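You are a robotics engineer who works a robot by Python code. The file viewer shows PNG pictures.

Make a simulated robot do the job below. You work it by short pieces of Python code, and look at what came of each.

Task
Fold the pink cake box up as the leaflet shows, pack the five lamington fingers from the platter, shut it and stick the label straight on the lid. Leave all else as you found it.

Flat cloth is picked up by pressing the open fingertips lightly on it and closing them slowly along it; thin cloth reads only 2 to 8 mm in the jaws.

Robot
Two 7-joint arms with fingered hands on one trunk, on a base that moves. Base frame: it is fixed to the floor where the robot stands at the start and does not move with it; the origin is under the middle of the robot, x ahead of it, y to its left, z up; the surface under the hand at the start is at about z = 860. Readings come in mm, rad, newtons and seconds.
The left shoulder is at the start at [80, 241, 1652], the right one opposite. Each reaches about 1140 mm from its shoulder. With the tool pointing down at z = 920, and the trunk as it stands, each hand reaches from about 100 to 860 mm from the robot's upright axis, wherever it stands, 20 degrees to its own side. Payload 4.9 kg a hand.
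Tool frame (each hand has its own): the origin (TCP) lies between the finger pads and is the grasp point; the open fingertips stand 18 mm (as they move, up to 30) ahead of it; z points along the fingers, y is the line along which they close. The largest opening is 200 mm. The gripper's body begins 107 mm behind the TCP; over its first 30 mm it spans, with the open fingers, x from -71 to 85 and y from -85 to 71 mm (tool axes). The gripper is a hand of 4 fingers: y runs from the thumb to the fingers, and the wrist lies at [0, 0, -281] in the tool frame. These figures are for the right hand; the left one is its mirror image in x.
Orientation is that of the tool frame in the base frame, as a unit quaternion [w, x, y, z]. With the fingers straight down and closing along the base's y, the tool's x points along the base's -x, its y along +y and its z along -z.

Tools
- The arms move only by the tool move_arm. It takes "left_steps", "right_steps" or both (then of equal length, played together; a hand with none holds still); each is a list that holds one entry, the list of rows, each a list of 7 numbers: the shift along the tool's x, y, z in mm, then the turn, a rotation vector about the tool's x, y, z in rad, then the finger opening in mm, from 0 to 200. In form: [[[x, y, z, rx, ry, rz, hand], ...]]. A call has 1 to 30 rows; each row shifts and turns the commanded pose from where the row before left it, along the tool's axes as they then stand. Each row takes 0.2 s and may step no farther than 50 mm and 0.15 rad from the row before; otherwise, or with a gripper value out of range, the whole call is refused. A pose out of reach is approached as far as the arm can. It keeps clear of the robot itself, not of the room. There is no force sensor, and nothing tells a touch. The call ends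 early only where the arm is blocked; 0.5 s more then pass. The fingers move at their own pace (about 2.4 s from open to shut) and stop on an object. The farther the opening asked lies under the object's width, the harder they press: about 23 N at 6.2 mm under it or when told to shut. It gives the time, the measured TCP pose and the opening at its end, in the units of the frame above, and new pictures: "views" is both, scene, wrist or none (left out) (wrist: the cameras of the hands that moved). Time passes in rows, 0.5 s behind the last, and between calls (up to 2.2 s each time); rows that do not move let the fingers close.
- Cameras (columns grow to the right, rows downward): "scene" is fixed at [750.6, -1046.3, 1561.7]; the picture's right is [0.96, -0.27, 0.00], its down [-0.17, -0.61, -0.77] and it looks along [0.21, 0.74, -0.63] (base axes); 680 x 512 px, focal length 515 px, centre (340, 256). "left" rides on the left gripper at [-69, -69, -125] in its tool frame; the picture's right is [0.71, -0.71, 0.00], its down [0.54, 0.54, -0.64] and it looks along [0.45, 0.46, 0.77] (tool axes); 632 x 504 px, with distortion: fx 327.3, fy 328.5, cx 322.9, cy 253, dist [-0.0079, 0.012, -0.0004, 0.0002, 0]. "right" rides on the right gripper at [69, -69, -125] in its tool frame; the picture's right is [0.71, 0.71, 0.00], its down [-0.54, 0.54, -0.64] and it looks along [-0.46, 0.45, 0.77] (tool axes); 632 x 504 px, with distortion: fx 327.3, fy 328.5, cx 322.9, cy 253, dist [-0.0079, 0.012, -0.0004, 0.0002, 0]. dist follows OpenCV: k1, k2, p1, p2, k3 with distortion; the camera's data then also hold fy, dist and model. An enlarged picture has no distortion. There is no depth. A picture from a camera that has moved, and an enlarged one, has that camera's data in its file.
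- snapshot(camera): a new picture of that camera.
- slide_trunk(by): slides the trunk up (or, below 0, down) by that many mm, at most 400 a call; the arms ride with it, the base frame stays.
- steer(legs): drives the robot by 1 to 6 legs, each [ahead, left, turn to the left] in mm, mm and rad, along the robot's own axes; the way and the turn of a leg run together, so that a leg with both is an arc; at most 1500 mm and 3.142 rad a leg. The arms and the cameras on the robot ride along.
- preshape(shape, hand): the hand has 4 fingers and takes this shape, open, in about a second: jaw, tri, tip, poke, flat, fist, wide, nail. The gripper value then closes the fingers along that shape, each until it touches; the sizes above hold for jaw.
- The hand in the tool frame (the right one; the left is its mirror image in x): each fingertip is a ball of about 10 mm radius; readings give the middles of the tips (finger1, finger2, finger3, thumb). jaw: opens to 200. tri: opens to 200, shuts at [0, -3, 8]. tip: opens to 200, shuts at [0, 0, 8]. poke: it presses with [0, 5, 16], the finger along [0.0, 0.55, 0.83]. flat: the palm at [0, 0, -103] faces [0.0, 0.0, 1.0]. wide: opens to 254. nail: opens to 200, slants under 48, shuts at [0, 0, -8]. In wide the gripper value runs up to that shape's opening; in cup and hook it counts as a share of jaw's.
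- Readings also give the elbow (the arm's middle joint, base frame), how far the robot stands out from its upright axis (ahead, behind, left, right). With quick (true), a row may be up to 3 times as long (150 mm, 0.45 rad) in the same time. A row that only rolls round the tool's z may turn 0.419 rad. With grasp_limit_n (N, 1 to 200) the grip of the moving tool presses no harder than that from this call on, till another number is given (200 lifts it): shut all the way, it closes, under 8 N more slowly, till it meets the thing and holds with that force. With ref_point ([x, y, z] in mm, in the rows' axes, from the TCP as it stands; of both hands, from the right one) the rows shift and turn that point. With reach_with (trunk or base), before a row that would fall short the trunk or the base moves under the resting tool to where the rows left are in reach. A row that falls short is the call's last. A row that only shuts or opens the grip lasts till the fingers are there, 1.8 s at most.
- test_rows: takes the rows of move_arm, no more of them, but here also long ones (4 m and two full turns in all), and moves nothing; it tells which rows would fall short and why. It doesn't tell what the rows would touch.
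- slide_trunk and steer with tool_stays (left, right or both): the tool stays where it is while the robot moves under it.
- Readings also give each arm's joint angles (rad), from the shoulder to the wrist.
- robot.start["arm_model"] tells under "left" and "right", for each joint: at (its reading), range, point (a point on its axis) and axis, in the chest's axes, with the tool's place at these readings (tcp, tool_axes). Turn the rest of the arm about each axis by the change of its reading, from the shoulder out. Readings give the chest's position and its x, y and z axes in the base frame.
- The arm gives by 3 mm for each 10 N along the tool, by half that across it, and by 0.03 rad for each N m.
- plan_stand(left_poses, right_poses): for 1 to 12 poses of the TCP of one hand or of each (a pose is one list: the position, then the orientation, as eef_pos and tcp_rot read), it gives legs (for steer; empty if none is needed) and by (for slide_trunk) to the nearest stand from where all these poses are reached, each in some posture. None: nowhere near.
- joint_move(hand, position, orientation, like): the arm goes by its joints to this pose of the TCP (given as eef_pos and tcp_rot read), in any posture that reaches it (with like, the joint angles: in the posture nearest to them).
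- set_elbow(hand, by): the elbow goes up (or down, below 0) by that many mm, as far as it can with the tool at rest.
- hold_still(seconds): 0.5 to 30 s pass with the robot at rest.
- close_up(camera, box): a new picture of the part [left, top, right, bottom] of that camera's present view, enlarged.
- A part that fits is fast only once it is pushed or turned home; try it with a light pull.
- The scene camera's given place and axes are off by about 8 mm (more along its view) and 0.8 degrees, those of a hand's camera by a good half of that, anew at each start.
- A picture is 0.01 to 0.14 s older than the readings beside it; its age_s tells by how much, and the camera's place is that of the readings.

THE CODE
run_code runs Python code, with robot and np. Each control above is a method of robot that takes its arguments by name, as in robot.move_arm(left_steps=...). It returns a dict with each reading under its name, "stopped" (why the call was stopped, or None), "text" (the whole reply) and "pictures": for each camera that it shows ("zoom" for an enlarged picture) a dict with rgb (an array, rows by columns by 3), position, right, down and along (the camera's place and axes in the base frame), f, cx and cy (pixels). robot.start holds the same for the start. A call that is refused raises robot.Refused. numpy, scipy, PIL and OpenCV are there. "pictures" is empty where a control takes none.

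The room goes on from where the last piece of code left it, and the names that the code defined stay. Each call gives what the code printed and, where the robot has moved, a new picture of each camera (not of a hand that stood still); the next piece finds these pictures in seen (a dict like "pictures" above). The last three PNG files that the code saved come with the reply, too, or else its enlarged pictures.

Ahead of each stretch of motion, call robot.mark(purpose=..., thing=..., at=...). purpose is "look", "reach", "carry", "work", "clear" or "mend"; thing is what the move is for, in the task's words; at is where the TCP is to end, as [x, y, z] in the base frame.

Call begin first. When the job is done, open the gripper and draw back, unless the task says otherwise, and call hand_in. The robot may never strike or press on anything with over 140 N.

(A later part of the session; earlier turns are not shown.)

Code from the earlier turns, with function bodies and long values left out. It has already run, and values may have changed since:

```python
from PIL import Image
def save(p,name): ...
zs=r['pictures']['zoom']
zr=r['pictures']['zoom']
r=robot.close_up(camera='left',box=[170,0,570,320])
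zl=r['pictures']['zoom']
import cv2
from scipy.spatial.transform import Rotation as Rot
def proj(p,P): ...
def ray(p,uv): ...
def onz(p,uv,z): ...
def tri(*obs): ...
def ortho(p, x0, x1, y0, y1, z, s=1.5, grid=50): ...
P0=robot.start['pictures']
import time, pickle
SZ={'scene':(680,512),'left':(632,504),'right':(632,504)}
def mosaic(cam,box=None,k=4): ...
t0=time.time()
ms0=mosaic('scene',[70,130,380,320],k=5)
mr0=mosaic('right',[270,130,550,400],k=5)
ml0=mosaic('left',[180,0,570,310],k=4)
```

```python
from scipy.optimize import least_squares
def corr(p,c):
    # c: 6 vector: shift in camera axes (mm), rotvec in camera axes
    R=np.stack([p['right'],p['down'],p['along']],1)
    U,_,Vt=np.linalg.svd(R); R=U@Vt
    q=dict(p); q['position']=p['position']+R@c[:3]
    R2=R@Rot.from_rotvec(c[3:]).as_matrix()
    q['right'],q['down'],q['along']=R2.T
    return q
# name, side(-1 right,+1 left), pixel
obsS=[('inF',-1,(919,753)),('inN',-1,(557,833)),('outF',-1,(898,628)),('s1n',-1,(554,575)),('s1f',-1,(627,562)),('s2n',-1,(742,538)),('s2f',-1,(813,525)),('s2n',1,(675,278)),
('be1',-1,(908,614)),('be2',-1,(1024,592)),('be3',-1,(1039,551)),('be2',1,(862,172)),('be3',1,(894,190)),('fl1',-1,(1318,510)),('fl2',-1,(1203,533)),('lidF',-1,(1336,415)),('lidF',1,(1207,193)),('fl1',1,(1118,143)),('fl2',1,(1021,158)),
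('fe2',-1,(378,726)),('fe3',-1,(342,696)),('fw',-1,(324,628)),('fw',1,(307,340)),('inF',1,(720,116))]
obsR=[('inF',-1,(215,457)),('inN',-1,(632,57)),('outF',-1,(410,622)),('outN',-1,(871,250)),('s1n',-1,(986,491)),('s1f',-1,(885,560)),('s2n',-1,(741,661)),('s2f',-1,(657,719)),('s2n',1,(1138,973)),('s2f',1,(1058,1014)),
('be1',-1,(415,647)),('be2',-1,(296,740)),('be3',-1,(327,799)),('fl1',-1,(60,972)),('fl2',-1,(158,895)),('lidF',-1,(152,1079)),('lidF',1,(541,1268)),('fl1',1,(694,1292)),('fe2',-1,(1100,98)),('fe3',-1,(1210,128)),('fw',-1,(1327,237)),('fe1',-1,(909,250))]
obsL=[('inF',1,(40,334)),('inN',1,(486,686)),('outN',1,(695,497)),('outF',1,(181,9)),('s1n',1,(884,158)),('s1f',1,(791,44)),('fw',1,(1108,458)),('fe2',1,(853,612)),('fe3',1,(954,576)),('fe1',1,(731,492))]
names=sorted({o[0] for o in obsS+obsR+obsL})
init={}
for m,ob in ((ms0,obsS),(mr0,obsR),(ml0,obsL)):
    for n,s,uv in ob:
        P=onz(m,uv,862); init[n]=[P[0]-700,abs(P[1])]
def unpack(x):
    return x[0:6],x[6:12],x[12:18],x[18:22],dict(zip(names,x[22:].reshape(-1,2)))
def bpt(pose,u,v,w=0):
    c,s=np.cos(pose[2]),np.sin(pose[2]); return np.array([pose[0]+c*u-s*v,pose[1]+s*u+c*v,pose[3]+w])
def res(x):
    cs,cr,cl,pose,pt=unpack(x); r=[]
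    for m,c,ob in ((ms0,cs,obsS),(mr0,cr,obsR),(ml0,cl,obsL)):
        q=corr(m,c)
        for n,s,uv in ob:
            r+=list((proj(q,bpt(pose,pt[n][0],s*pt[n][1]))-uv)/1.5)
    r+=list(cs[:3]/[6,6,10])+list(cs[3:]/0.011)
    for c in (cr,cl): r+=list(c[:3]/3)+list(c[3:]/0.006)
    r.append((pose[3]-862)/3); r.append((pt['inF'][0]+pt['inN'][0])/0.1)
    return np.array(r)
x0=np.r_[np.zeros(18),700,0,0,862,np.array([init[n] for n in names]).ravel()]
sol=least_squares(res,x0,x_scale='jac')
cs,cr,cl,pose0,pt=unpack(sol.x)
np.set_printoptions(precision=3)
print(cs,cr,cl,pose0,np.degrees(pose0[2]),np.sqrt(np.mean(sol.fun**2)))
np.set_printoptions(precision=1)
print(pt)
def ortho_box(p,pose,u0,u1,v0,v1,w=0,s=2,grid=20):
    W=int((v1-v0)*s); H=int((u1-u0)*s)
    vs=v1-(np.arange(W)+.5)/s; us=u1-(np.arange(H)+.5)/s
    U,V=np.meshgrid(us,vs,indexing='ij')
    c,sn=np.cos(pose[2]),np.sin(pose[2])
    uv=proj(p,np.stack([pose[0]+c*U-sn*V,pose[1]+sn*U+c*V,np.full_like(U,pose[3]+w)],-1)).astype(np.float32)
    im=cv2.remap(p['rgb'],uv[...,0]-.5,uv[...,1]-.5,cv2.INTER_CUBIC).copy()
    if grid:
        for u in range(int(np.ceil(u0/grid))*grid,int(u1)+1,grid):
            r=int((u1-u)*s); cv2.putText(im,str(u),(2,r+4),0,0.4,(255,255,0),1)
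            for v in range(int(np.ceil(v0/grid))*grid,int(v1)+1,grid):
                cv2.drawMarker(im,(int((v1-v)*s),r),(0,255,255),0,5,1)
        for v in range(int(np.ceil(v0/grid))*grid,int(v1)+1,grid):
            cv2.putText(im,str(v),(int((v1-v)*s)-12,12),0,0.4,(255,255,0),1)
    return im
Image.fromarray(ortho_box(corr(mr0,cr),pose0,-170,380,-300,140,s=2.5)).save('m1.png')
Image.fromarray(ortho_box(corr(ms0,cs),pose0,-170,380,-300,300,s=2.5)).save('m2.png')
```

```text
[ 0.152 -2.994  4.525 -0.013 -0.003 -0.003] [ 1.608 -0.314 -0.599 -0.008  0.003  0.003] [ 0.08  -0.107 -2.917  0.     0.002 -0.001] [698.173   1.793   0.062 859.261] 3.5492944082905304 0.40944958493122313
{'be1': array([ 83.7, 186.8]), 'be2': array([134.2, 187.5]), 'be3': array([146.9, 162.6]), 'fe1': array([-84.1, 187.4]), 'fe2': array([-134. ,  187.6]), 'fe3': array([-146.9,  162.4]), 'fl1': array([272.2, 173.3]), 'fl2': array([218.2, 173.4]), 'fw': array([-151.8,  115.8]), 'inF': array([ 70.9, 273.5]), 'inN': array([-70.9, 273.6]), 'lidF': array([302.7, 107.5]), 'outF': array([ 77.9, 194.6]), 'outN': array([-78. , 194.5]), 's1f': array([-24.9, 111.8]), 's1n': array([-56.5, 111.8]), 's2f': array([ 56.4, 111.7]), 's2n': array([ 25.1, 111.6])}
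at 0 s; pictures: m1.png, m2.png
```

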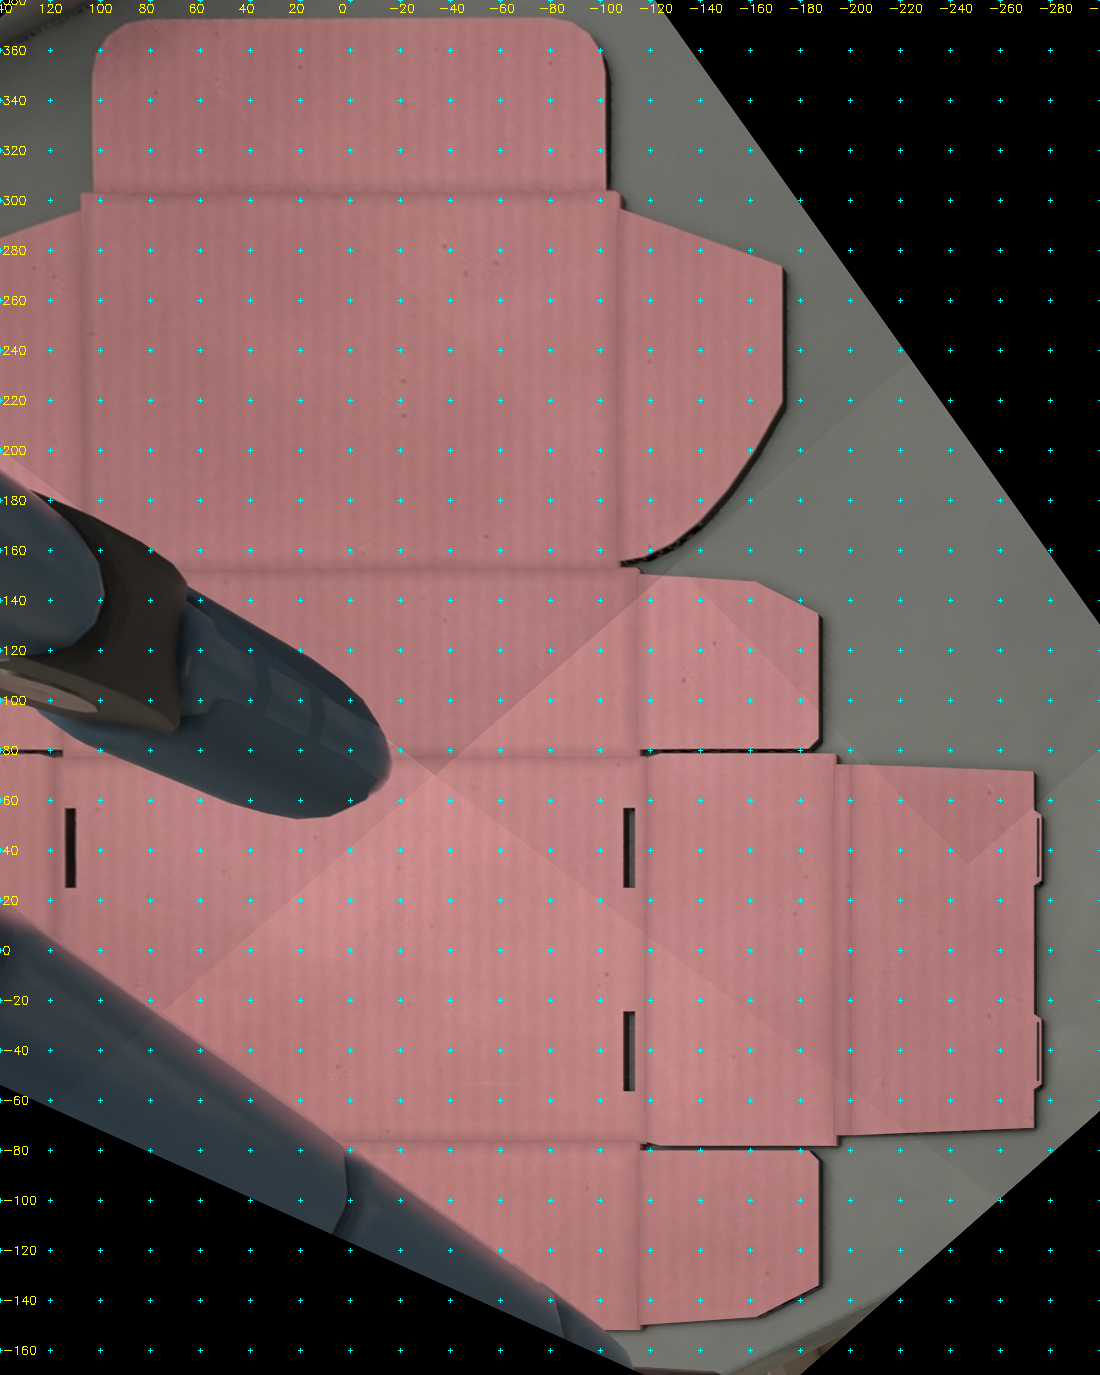

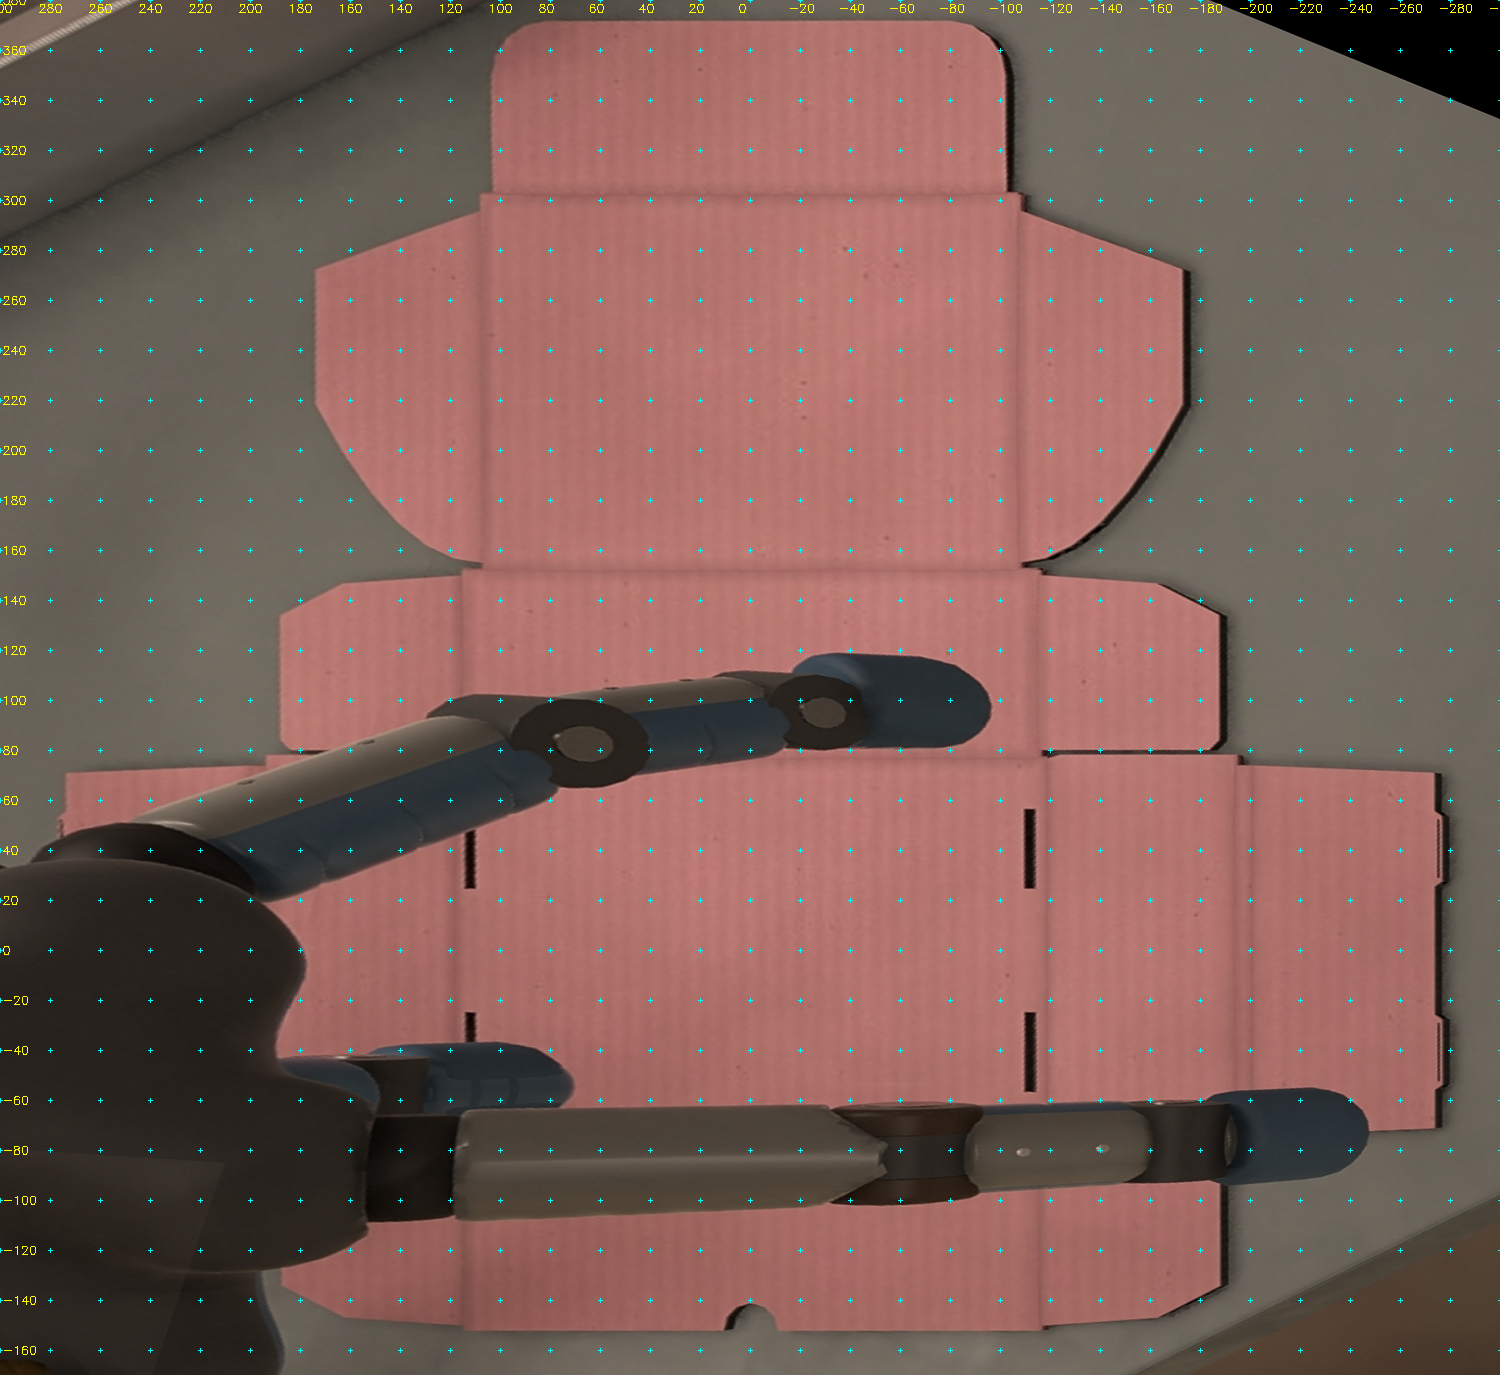

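```python
mleaf=mosaic('scene',[395,135,680,430],k=6)
im=mleaf['rgb']; print(im.shape)
src=np.float32([[(460-395)*6,(142-135)*6],[(397.5-395)*6,(288-135)*6],[(610-395)*6,(424-135)*6]])
save(mleaf,'m1.png')
S=corr(P0['scene'],cs); Rr=corr(P0['right'],cr); Ll=corr(P0['left'],cl)
print('edge',[onz(S,uv,857) for uv in [(33,177),(150,296),(320,459),(370,511)]])
print('wall foot',[onz(S,uv,857) for uv in [(225,105),(430,208)]])
L4=corr(ml0,cl)
print('disp foot',[onz(L4,uv,857) for uv in [(345,620),(108,858),(602,850)]])
print('table corner',onz(L4,(1035,1222),857))
Image.fromarray(ortho(S,300,1350,-1000,600,857,s=0.8)).save('m2.png')
```

```text
(1770, 1710, 3)
edge [array([289.2, 279.7, 857. ]), array([ 585.1, -255.3,  857. ]), array([ 824.8, -667.8,  857. ]), array([ 871.9, -756.8,  857. ])]
wall foot [array([813.4, 596.4, 857. ]), array([1226.9, -122. ,  857. ])]
disp foot [array([652.2, 284.8, 857. ]), array([655.8, 402.4, 857. ]), array([544.8, 287. , 857. ])]
table corner [287.9 287.1 857. ]
at 0 s; pictures: m1.png, m2.png
```

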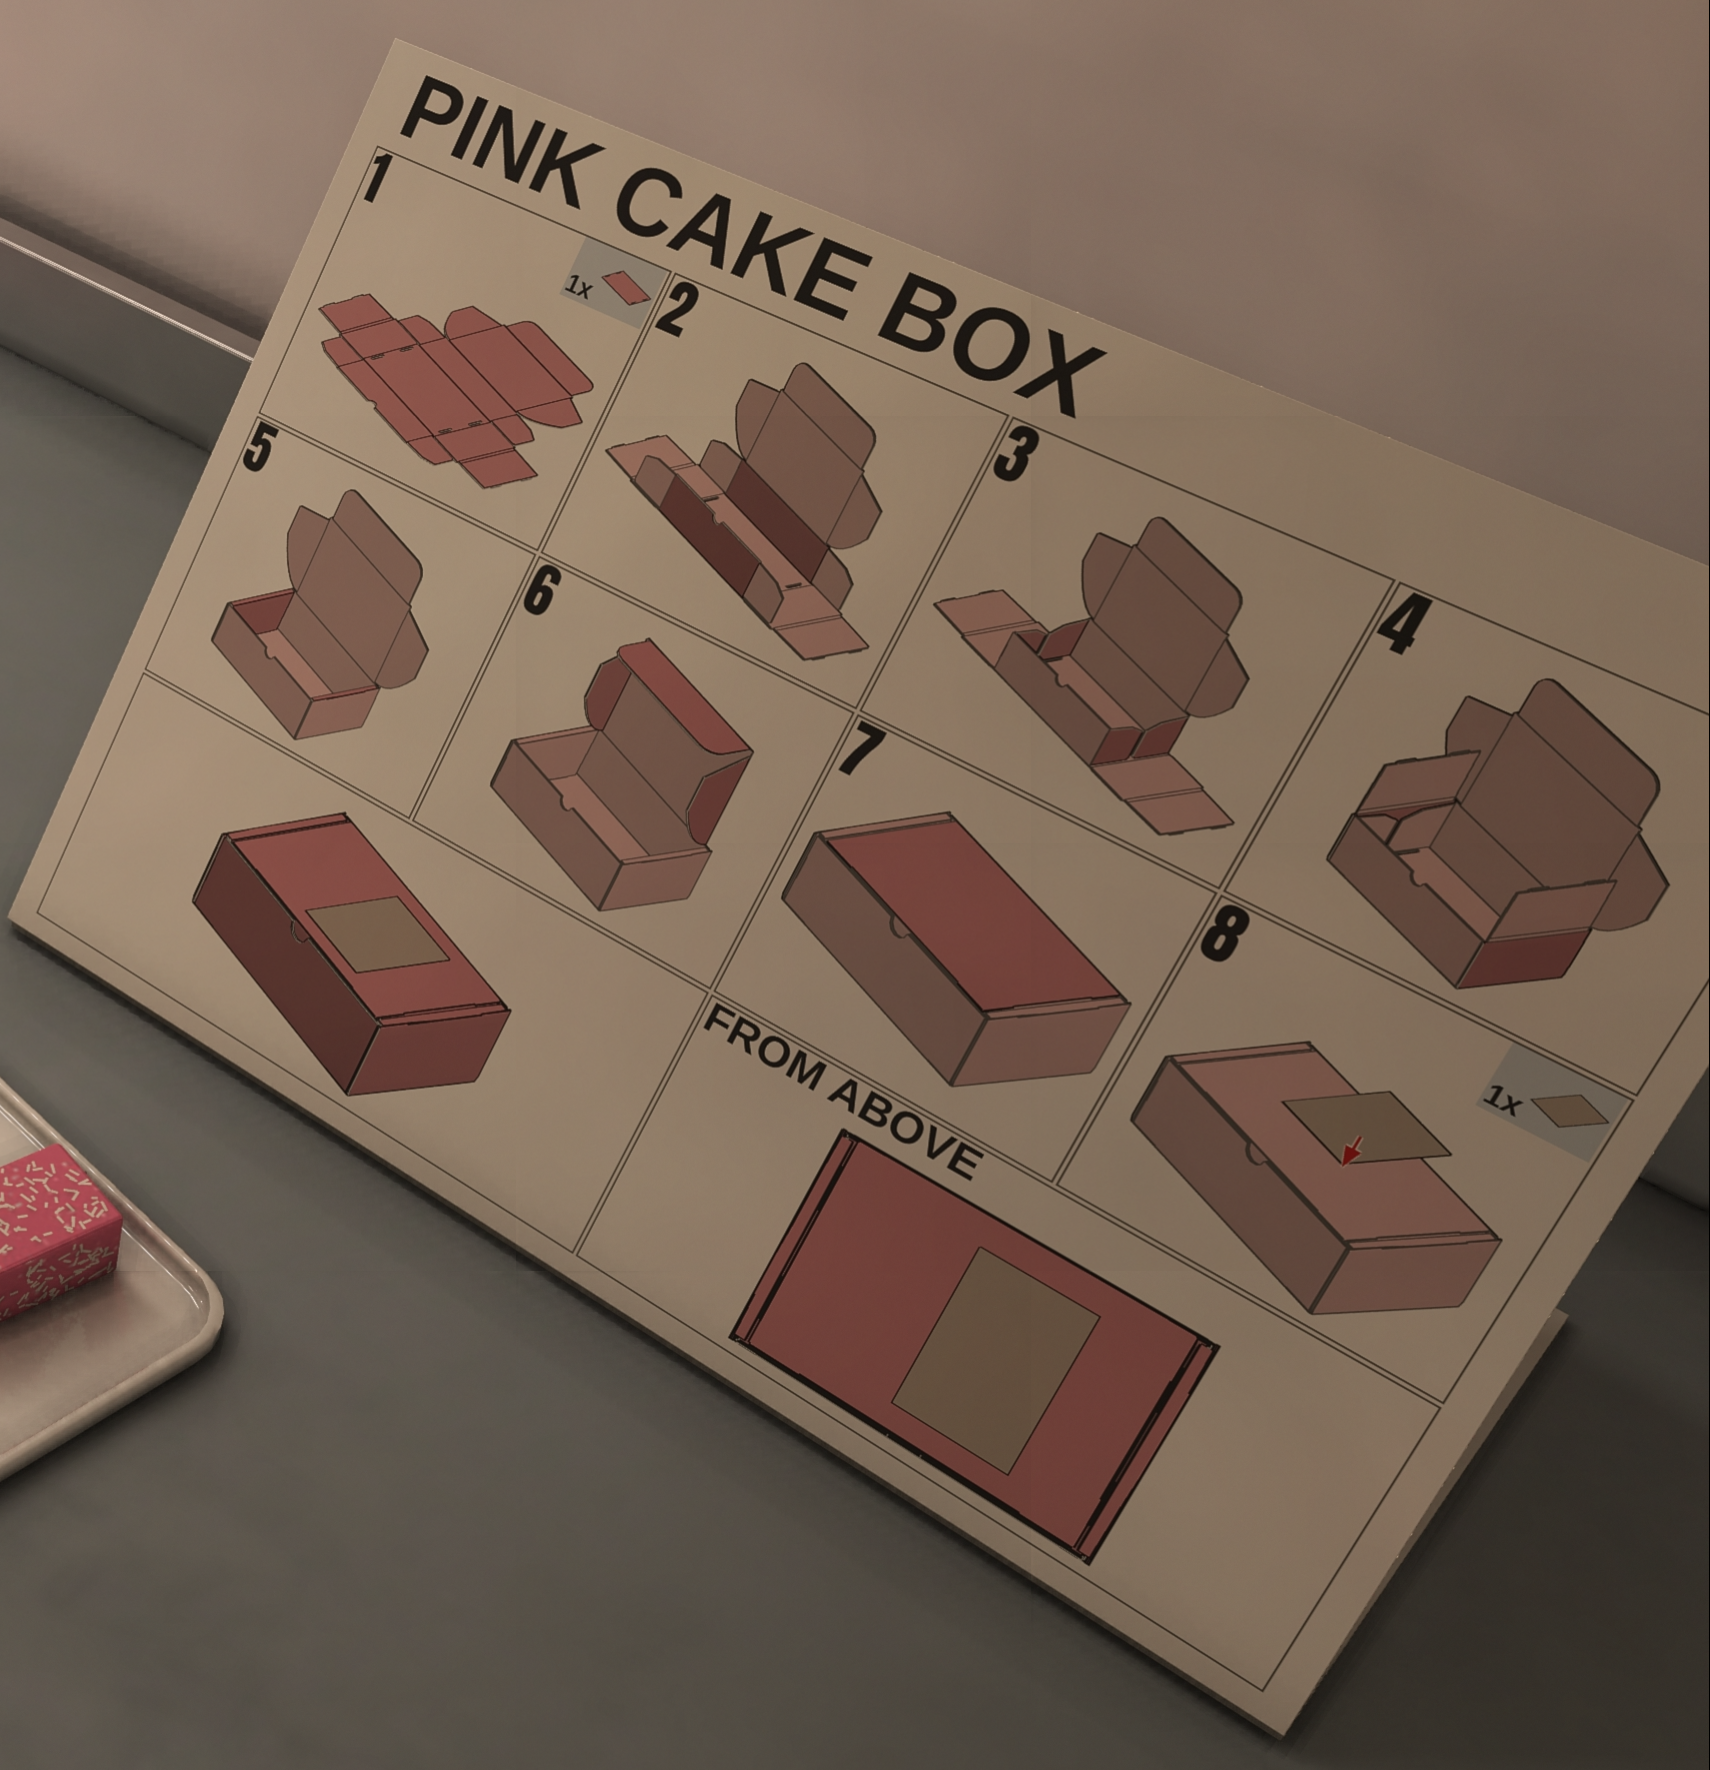

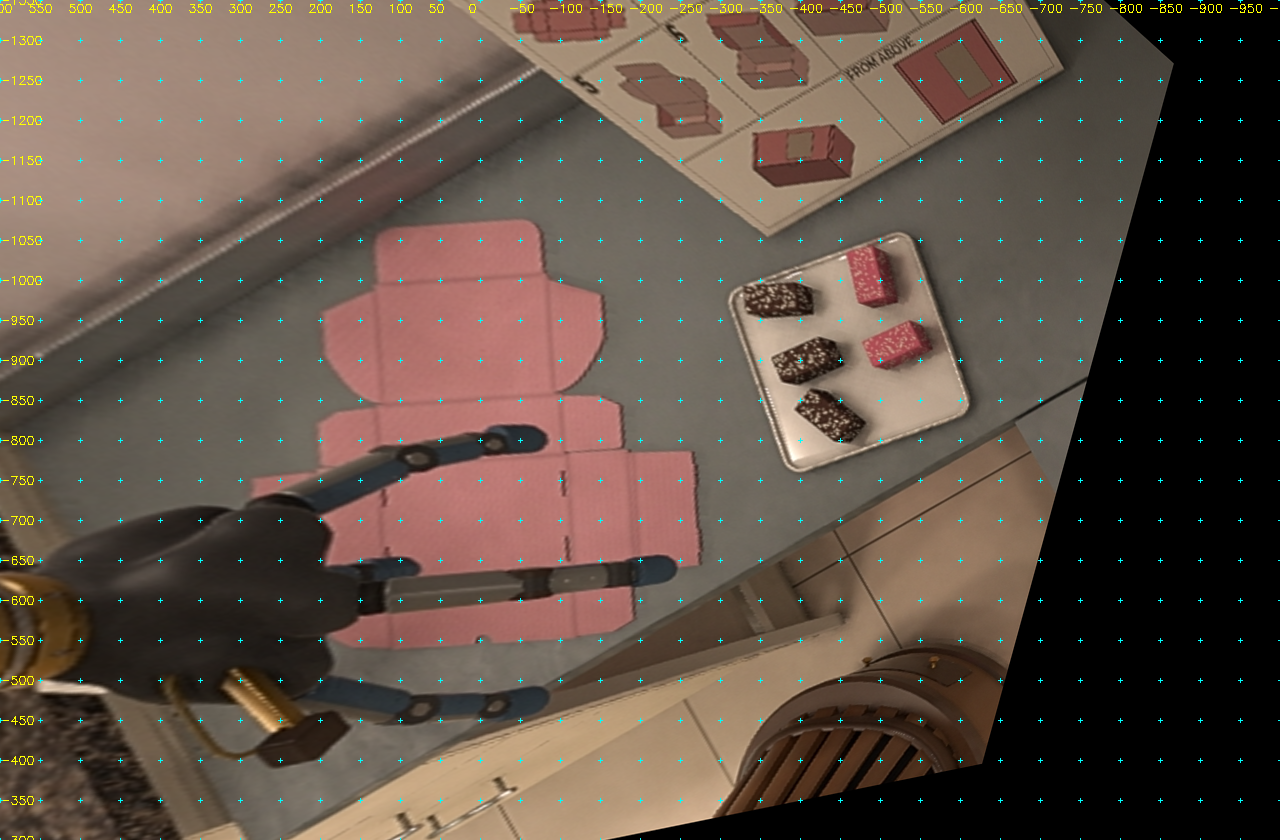

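```python
Hh=cv2.getPerspectiveTransform(np.float32([(843,1129),(1220,1347),(1090,1564),(729,1337)]),np.float32([(78,120),(78,-120),(-78,-120),(-78,120)]))
print(cv2.perspectiveTransform(np.float32([[(979,1247),(1100,1317),(1008,1475),(891,1402)]]),Hh))
robot.mark(purpose='reach',thing='front wall of the pink cake box',at=[540,-60,866])
r=robot.preshape(shape='nail',hand='right'); print(r['text']); last=r
m=mosaic('scene',[40,60,300,320],k=4); save(m,'m1.png')
```

```text
[[[ 56.6  18.9]
  [ 57.  -57.7]
  [-57.7 -57.9]
  [-57.6  18.8]]]
t: 0.9
left_eef_pos: [646.8, 199.8, 1088.1]
left_tcp_rot: [-0.001, 0.0, 1.0, 0.001]
left_grip_width: 199.6
left_shape: jaw
left_fingertips: [[-109.8, -0.1, 7.8], [0.2, 110.5, 7.9], [110.0, -0.1, 8.0], [-0.7, -109.7, 8.8]]
left_joint angles: [-0.096, 0.298, 0.031, 1.7, -0.01, -1.997, 1.632]
left_elbow: [249.6, 224.0, 1235.1]
right_eef_pos: [673.8, -366.6, 1086.2]
right_tcp_rot: [-0.001, 0.0, 1.0, 0.001]
right_grip_width: 199.8
right_shape: nail
right_fingertips: [[145.0, 0.0, -13.0], [0.4, 109.3, 7.9], [-144.7, 0.8, -12.4], [0.9, -110.6, 8.1]]
right_joint angles: [0.154, 0.38, 0.075, 1.58, -0.028, -1.957, -1.805]
right_elbow: [279.1, -275.6, 1253.7]
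trunk travel left (down, up): [-670.0, 170.0]
robot x, y, heading: [1.7, 0.4, -0.002]
stands out: [832.0, 300.0, 325.0, 489.0]
chest position: [7.9, -0.3, 1651.0]
chest axes: [[1.0, 0.0, -0.0042], [0.0, 1.0, 0.0005], [0.0042, -0.0005, 1.0]]
at 1 s; pictures: scene, m1.png
```

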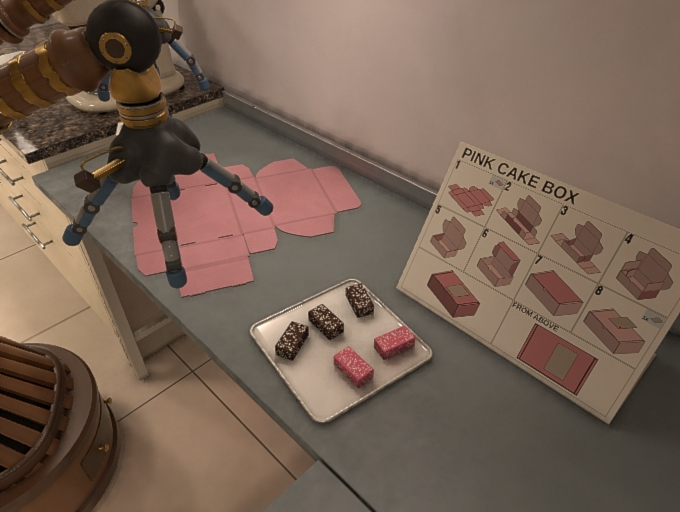

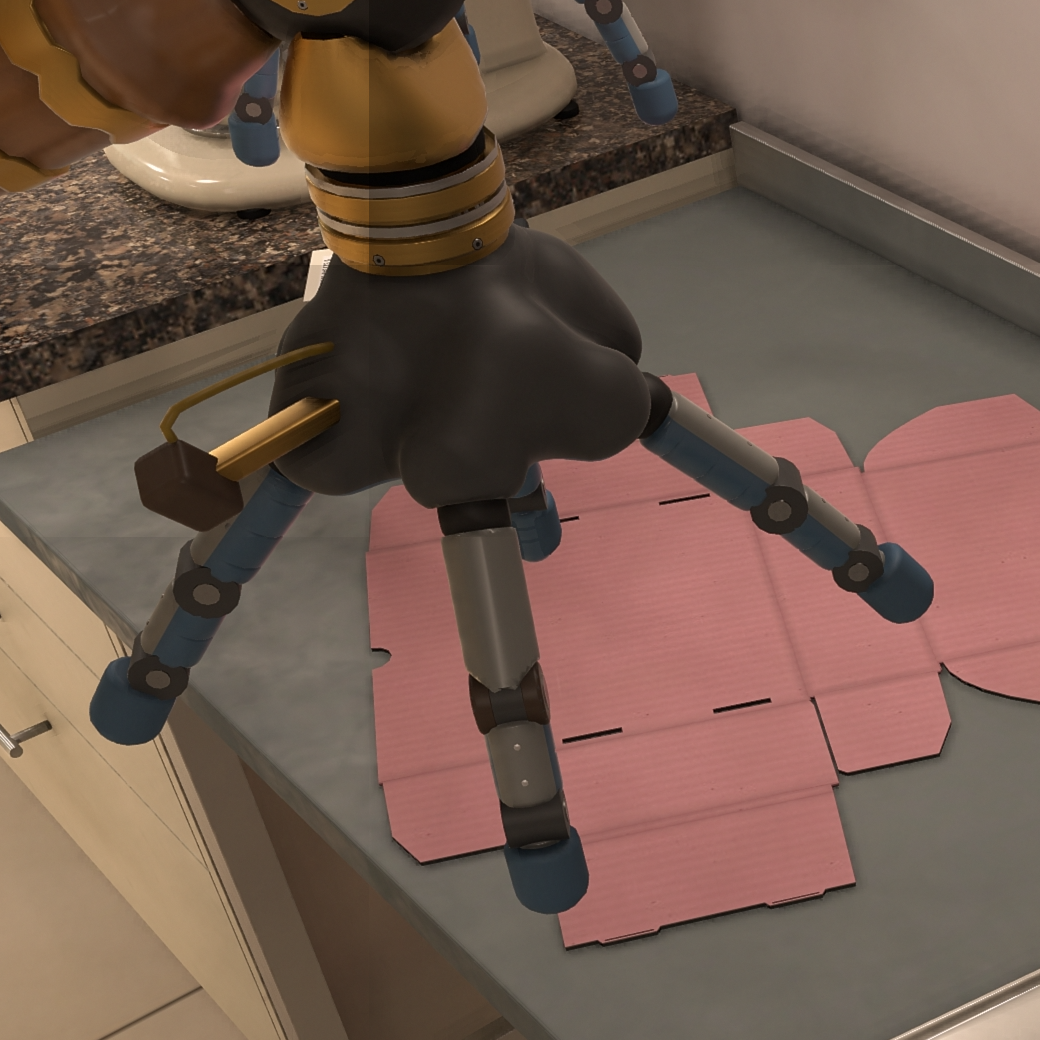

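```python
def up(p,k=2):
    return Image.fromarray(p['rgb']).resize((p['rgb'].shape[1]*k,p['rgb'].shape[0]*k),Image.LANCZOS)
z1=robot.close_up(camera='scene',box=[190,150,303,235])['pictures']['zoom']
up(z1).save('m1.png')
z2=robot.close_up(camera='scene',box=[50,180,200,293])['pictures']['zoom']
up(z2).save('m2.png')
m=mosaic('right',k=2); save(m,'m3.png')
```

```text
at 1 s; pictures: m1.png, m2.png, m3.png
```

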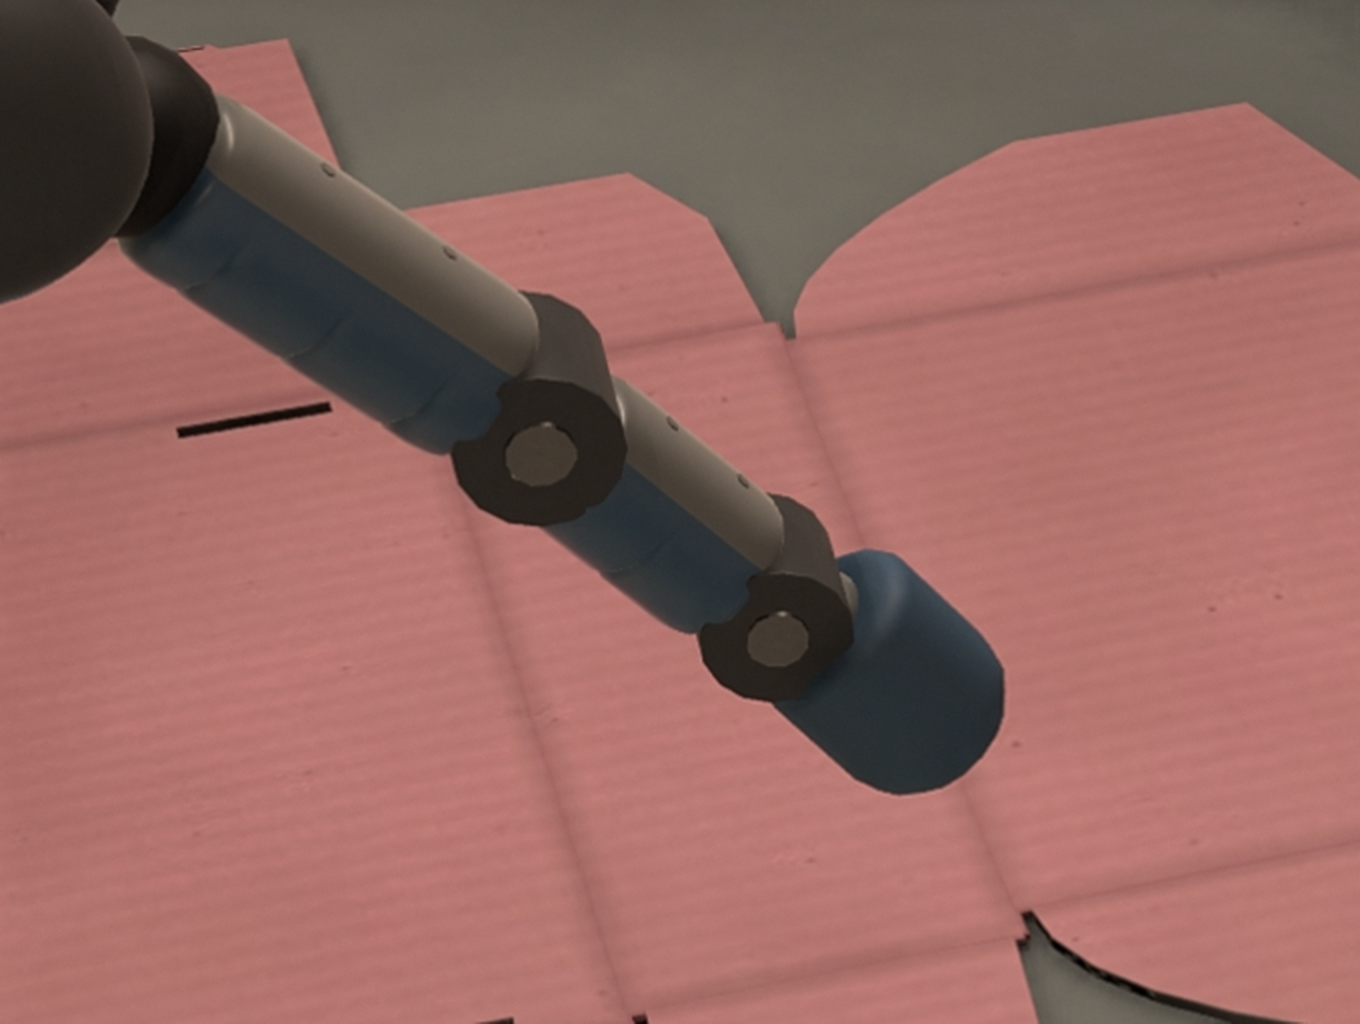

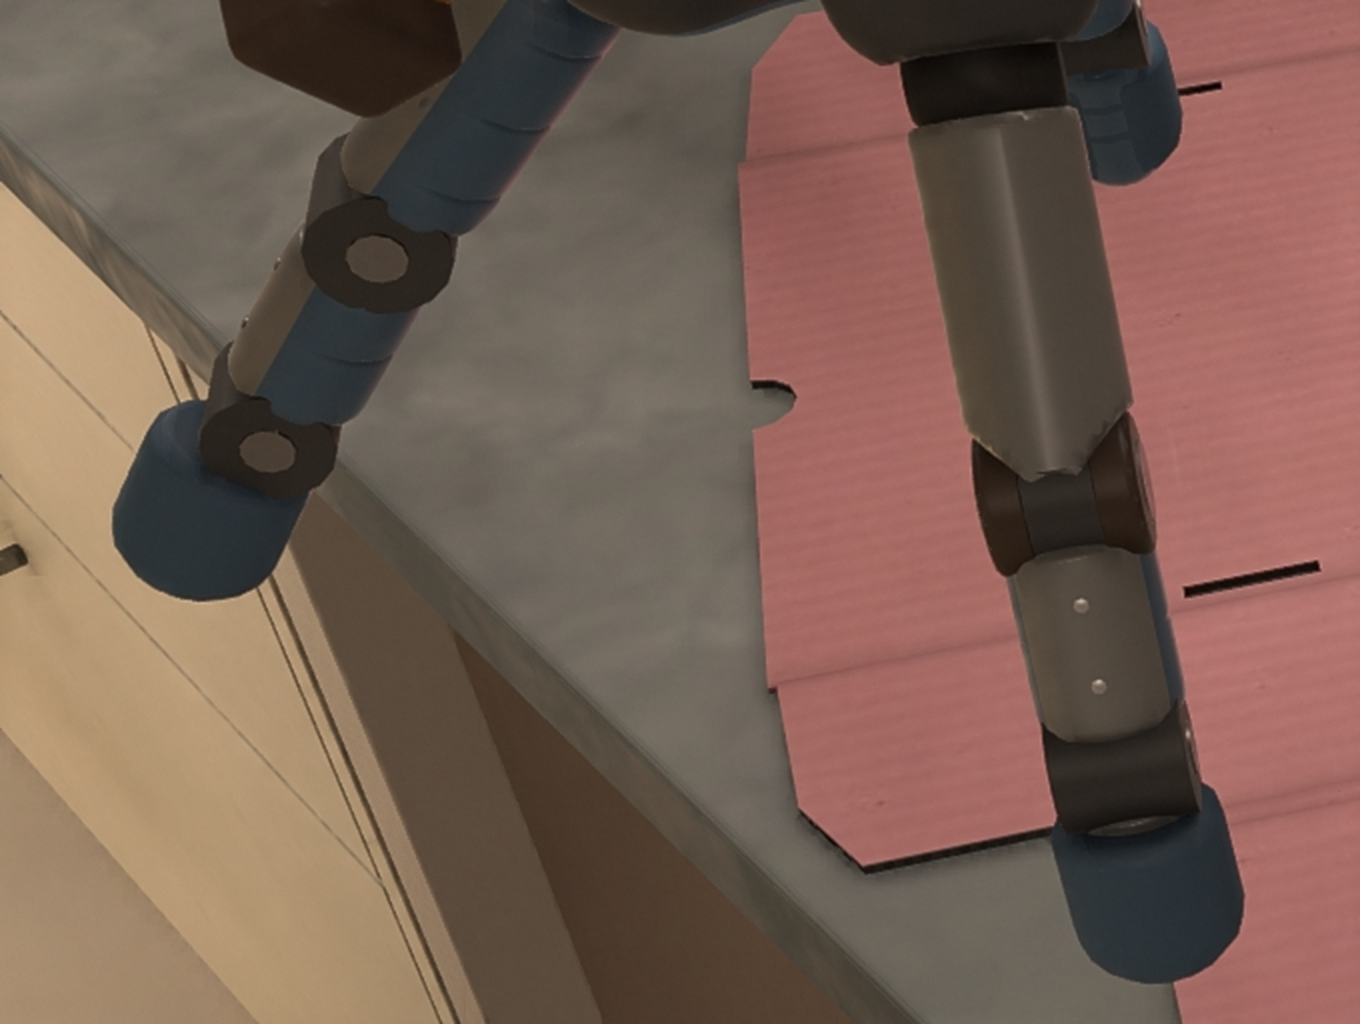

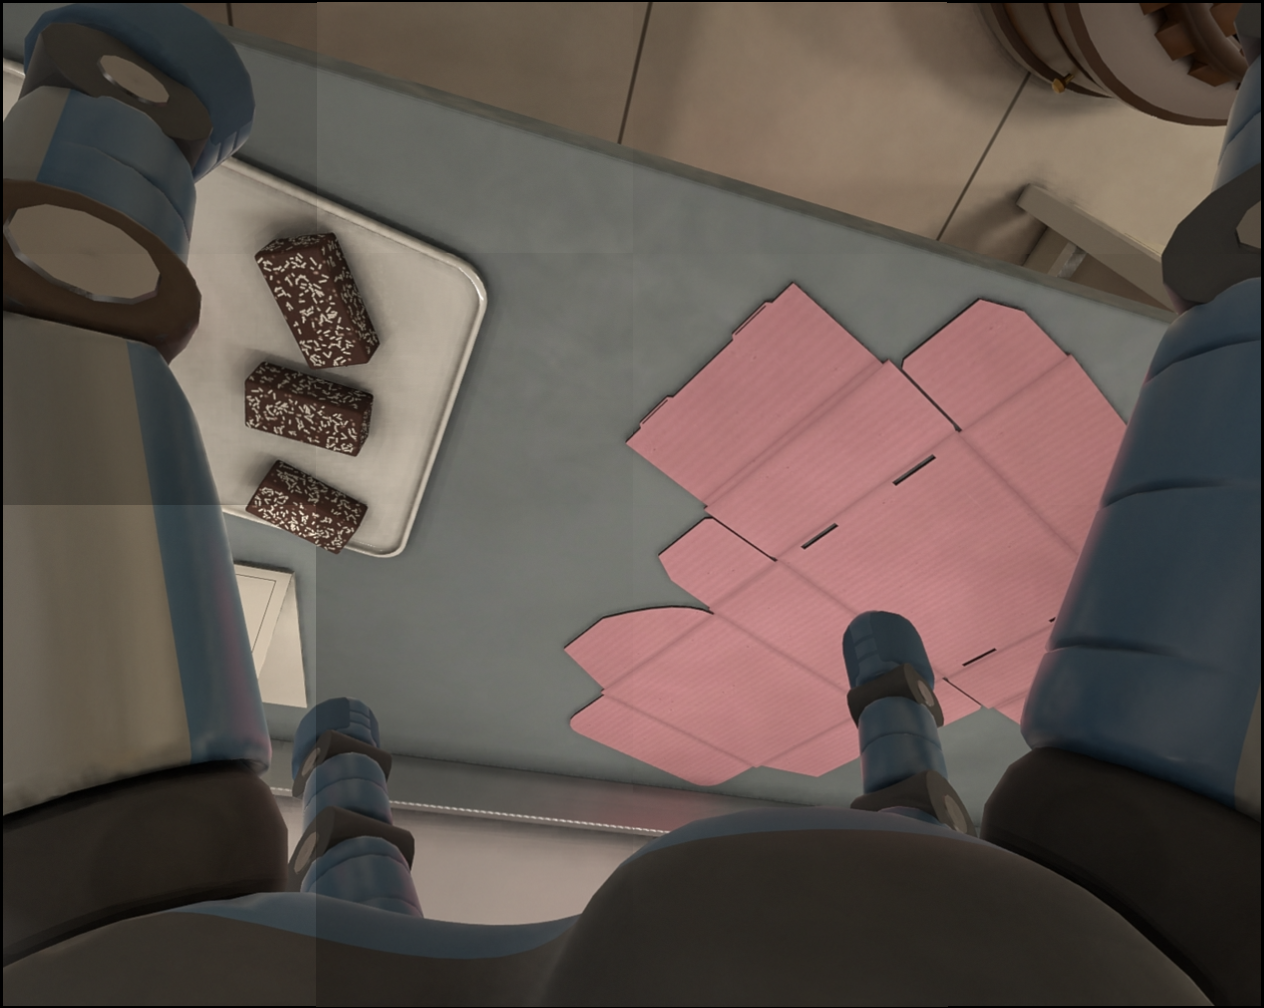

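```python
def Rq(q): return Rot.from_quat([q[1],q[2],q[3],q[0]]).as_matrix()
def qR(R):
    q=Rot.from_matrix(R).as_quat(); return [float(q[3]),float(q[0]),float(q[1]),float(q[2])]
def pose(h,r=None):
    r=r or last; return np.array(r[h+'_eef_pos'],float),Rq(r[h+'_tcp_rot'])
def onplane(p,uv,P0_,n):
    o,d=ray(p,uv); return o+d*((P0_-o)@n)/(d@n)
p,R=pose('right')
for zz,pts in ((z1,[((541,455),-13),((778,640),-12),((140,135),0),((1003,690),0),((900,795),0),((975,765),0),((880,552),0),((780,705),0)]),(z2,[((377,260),-13),((267,452),-12),((113,520),0),((200,600),0),((140,578),0),((160,412),0),((305,505),0)])):
    c=corr(zz,cs)
    for uv,off in pts:
        X=onplane(c,np.array(uv)/2,p+R[:,1]*off,R[:,1]); print(uv,R.T@(X-p))
c=corr(ms0,cs); p,R=pose('right',robot.start)
for uv,off in [((803,305),-13),((865,406),-12),((137,405),-13),((130,521),-12)]:
    X=onplane(c,np.array(uv),p+R[:,1]*off,R[:,1]); print('jaw',uv,R.T@(X-p))
print(robot.test_rows.__doc__, robot.move_arm.__doc__)
```

```text
(541, 455) [-99.3 -13.  -63.4]
(778, 640) [-125.1  -12.   -30.9]
(140, 135) [ -59.3   -0.  -106.6]
(1003, 690) [-154.2   -0.    -9.9]
(900, 795) [-139.3   -0.     4.2]
(975, 765) [-149.5   -0.     1.3]
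(880, 552) [-140.2   -0.   -33.9]
(780, 705) [-125.2   -0.   -12.8]
(377, 260) [ 99.6 -13.  -62.3]
(267, 452) [125.5 -12.  -29.6]
(113, 520) [154.9  -0.  -12.9]
(200, 600) [147.5  -0.    5.2]
(140, 578) [154.7  -0.   -0.9]
(160, 412) [141.8  -0.  -32. ]
(305, 505) [126.8  -0.  -10.2]
jaw (803, 305) [-92.7 -13.  -58.7]
jaw (865, 406) [-106.4  -12.   -19.2]
jaw (137, 405) [ 93.1 -13.  -56.9]
jaw (130, 521) [106.3 -12.  -17.7]
None None
at 1 s; pictures: none, as the robot has not moved
```

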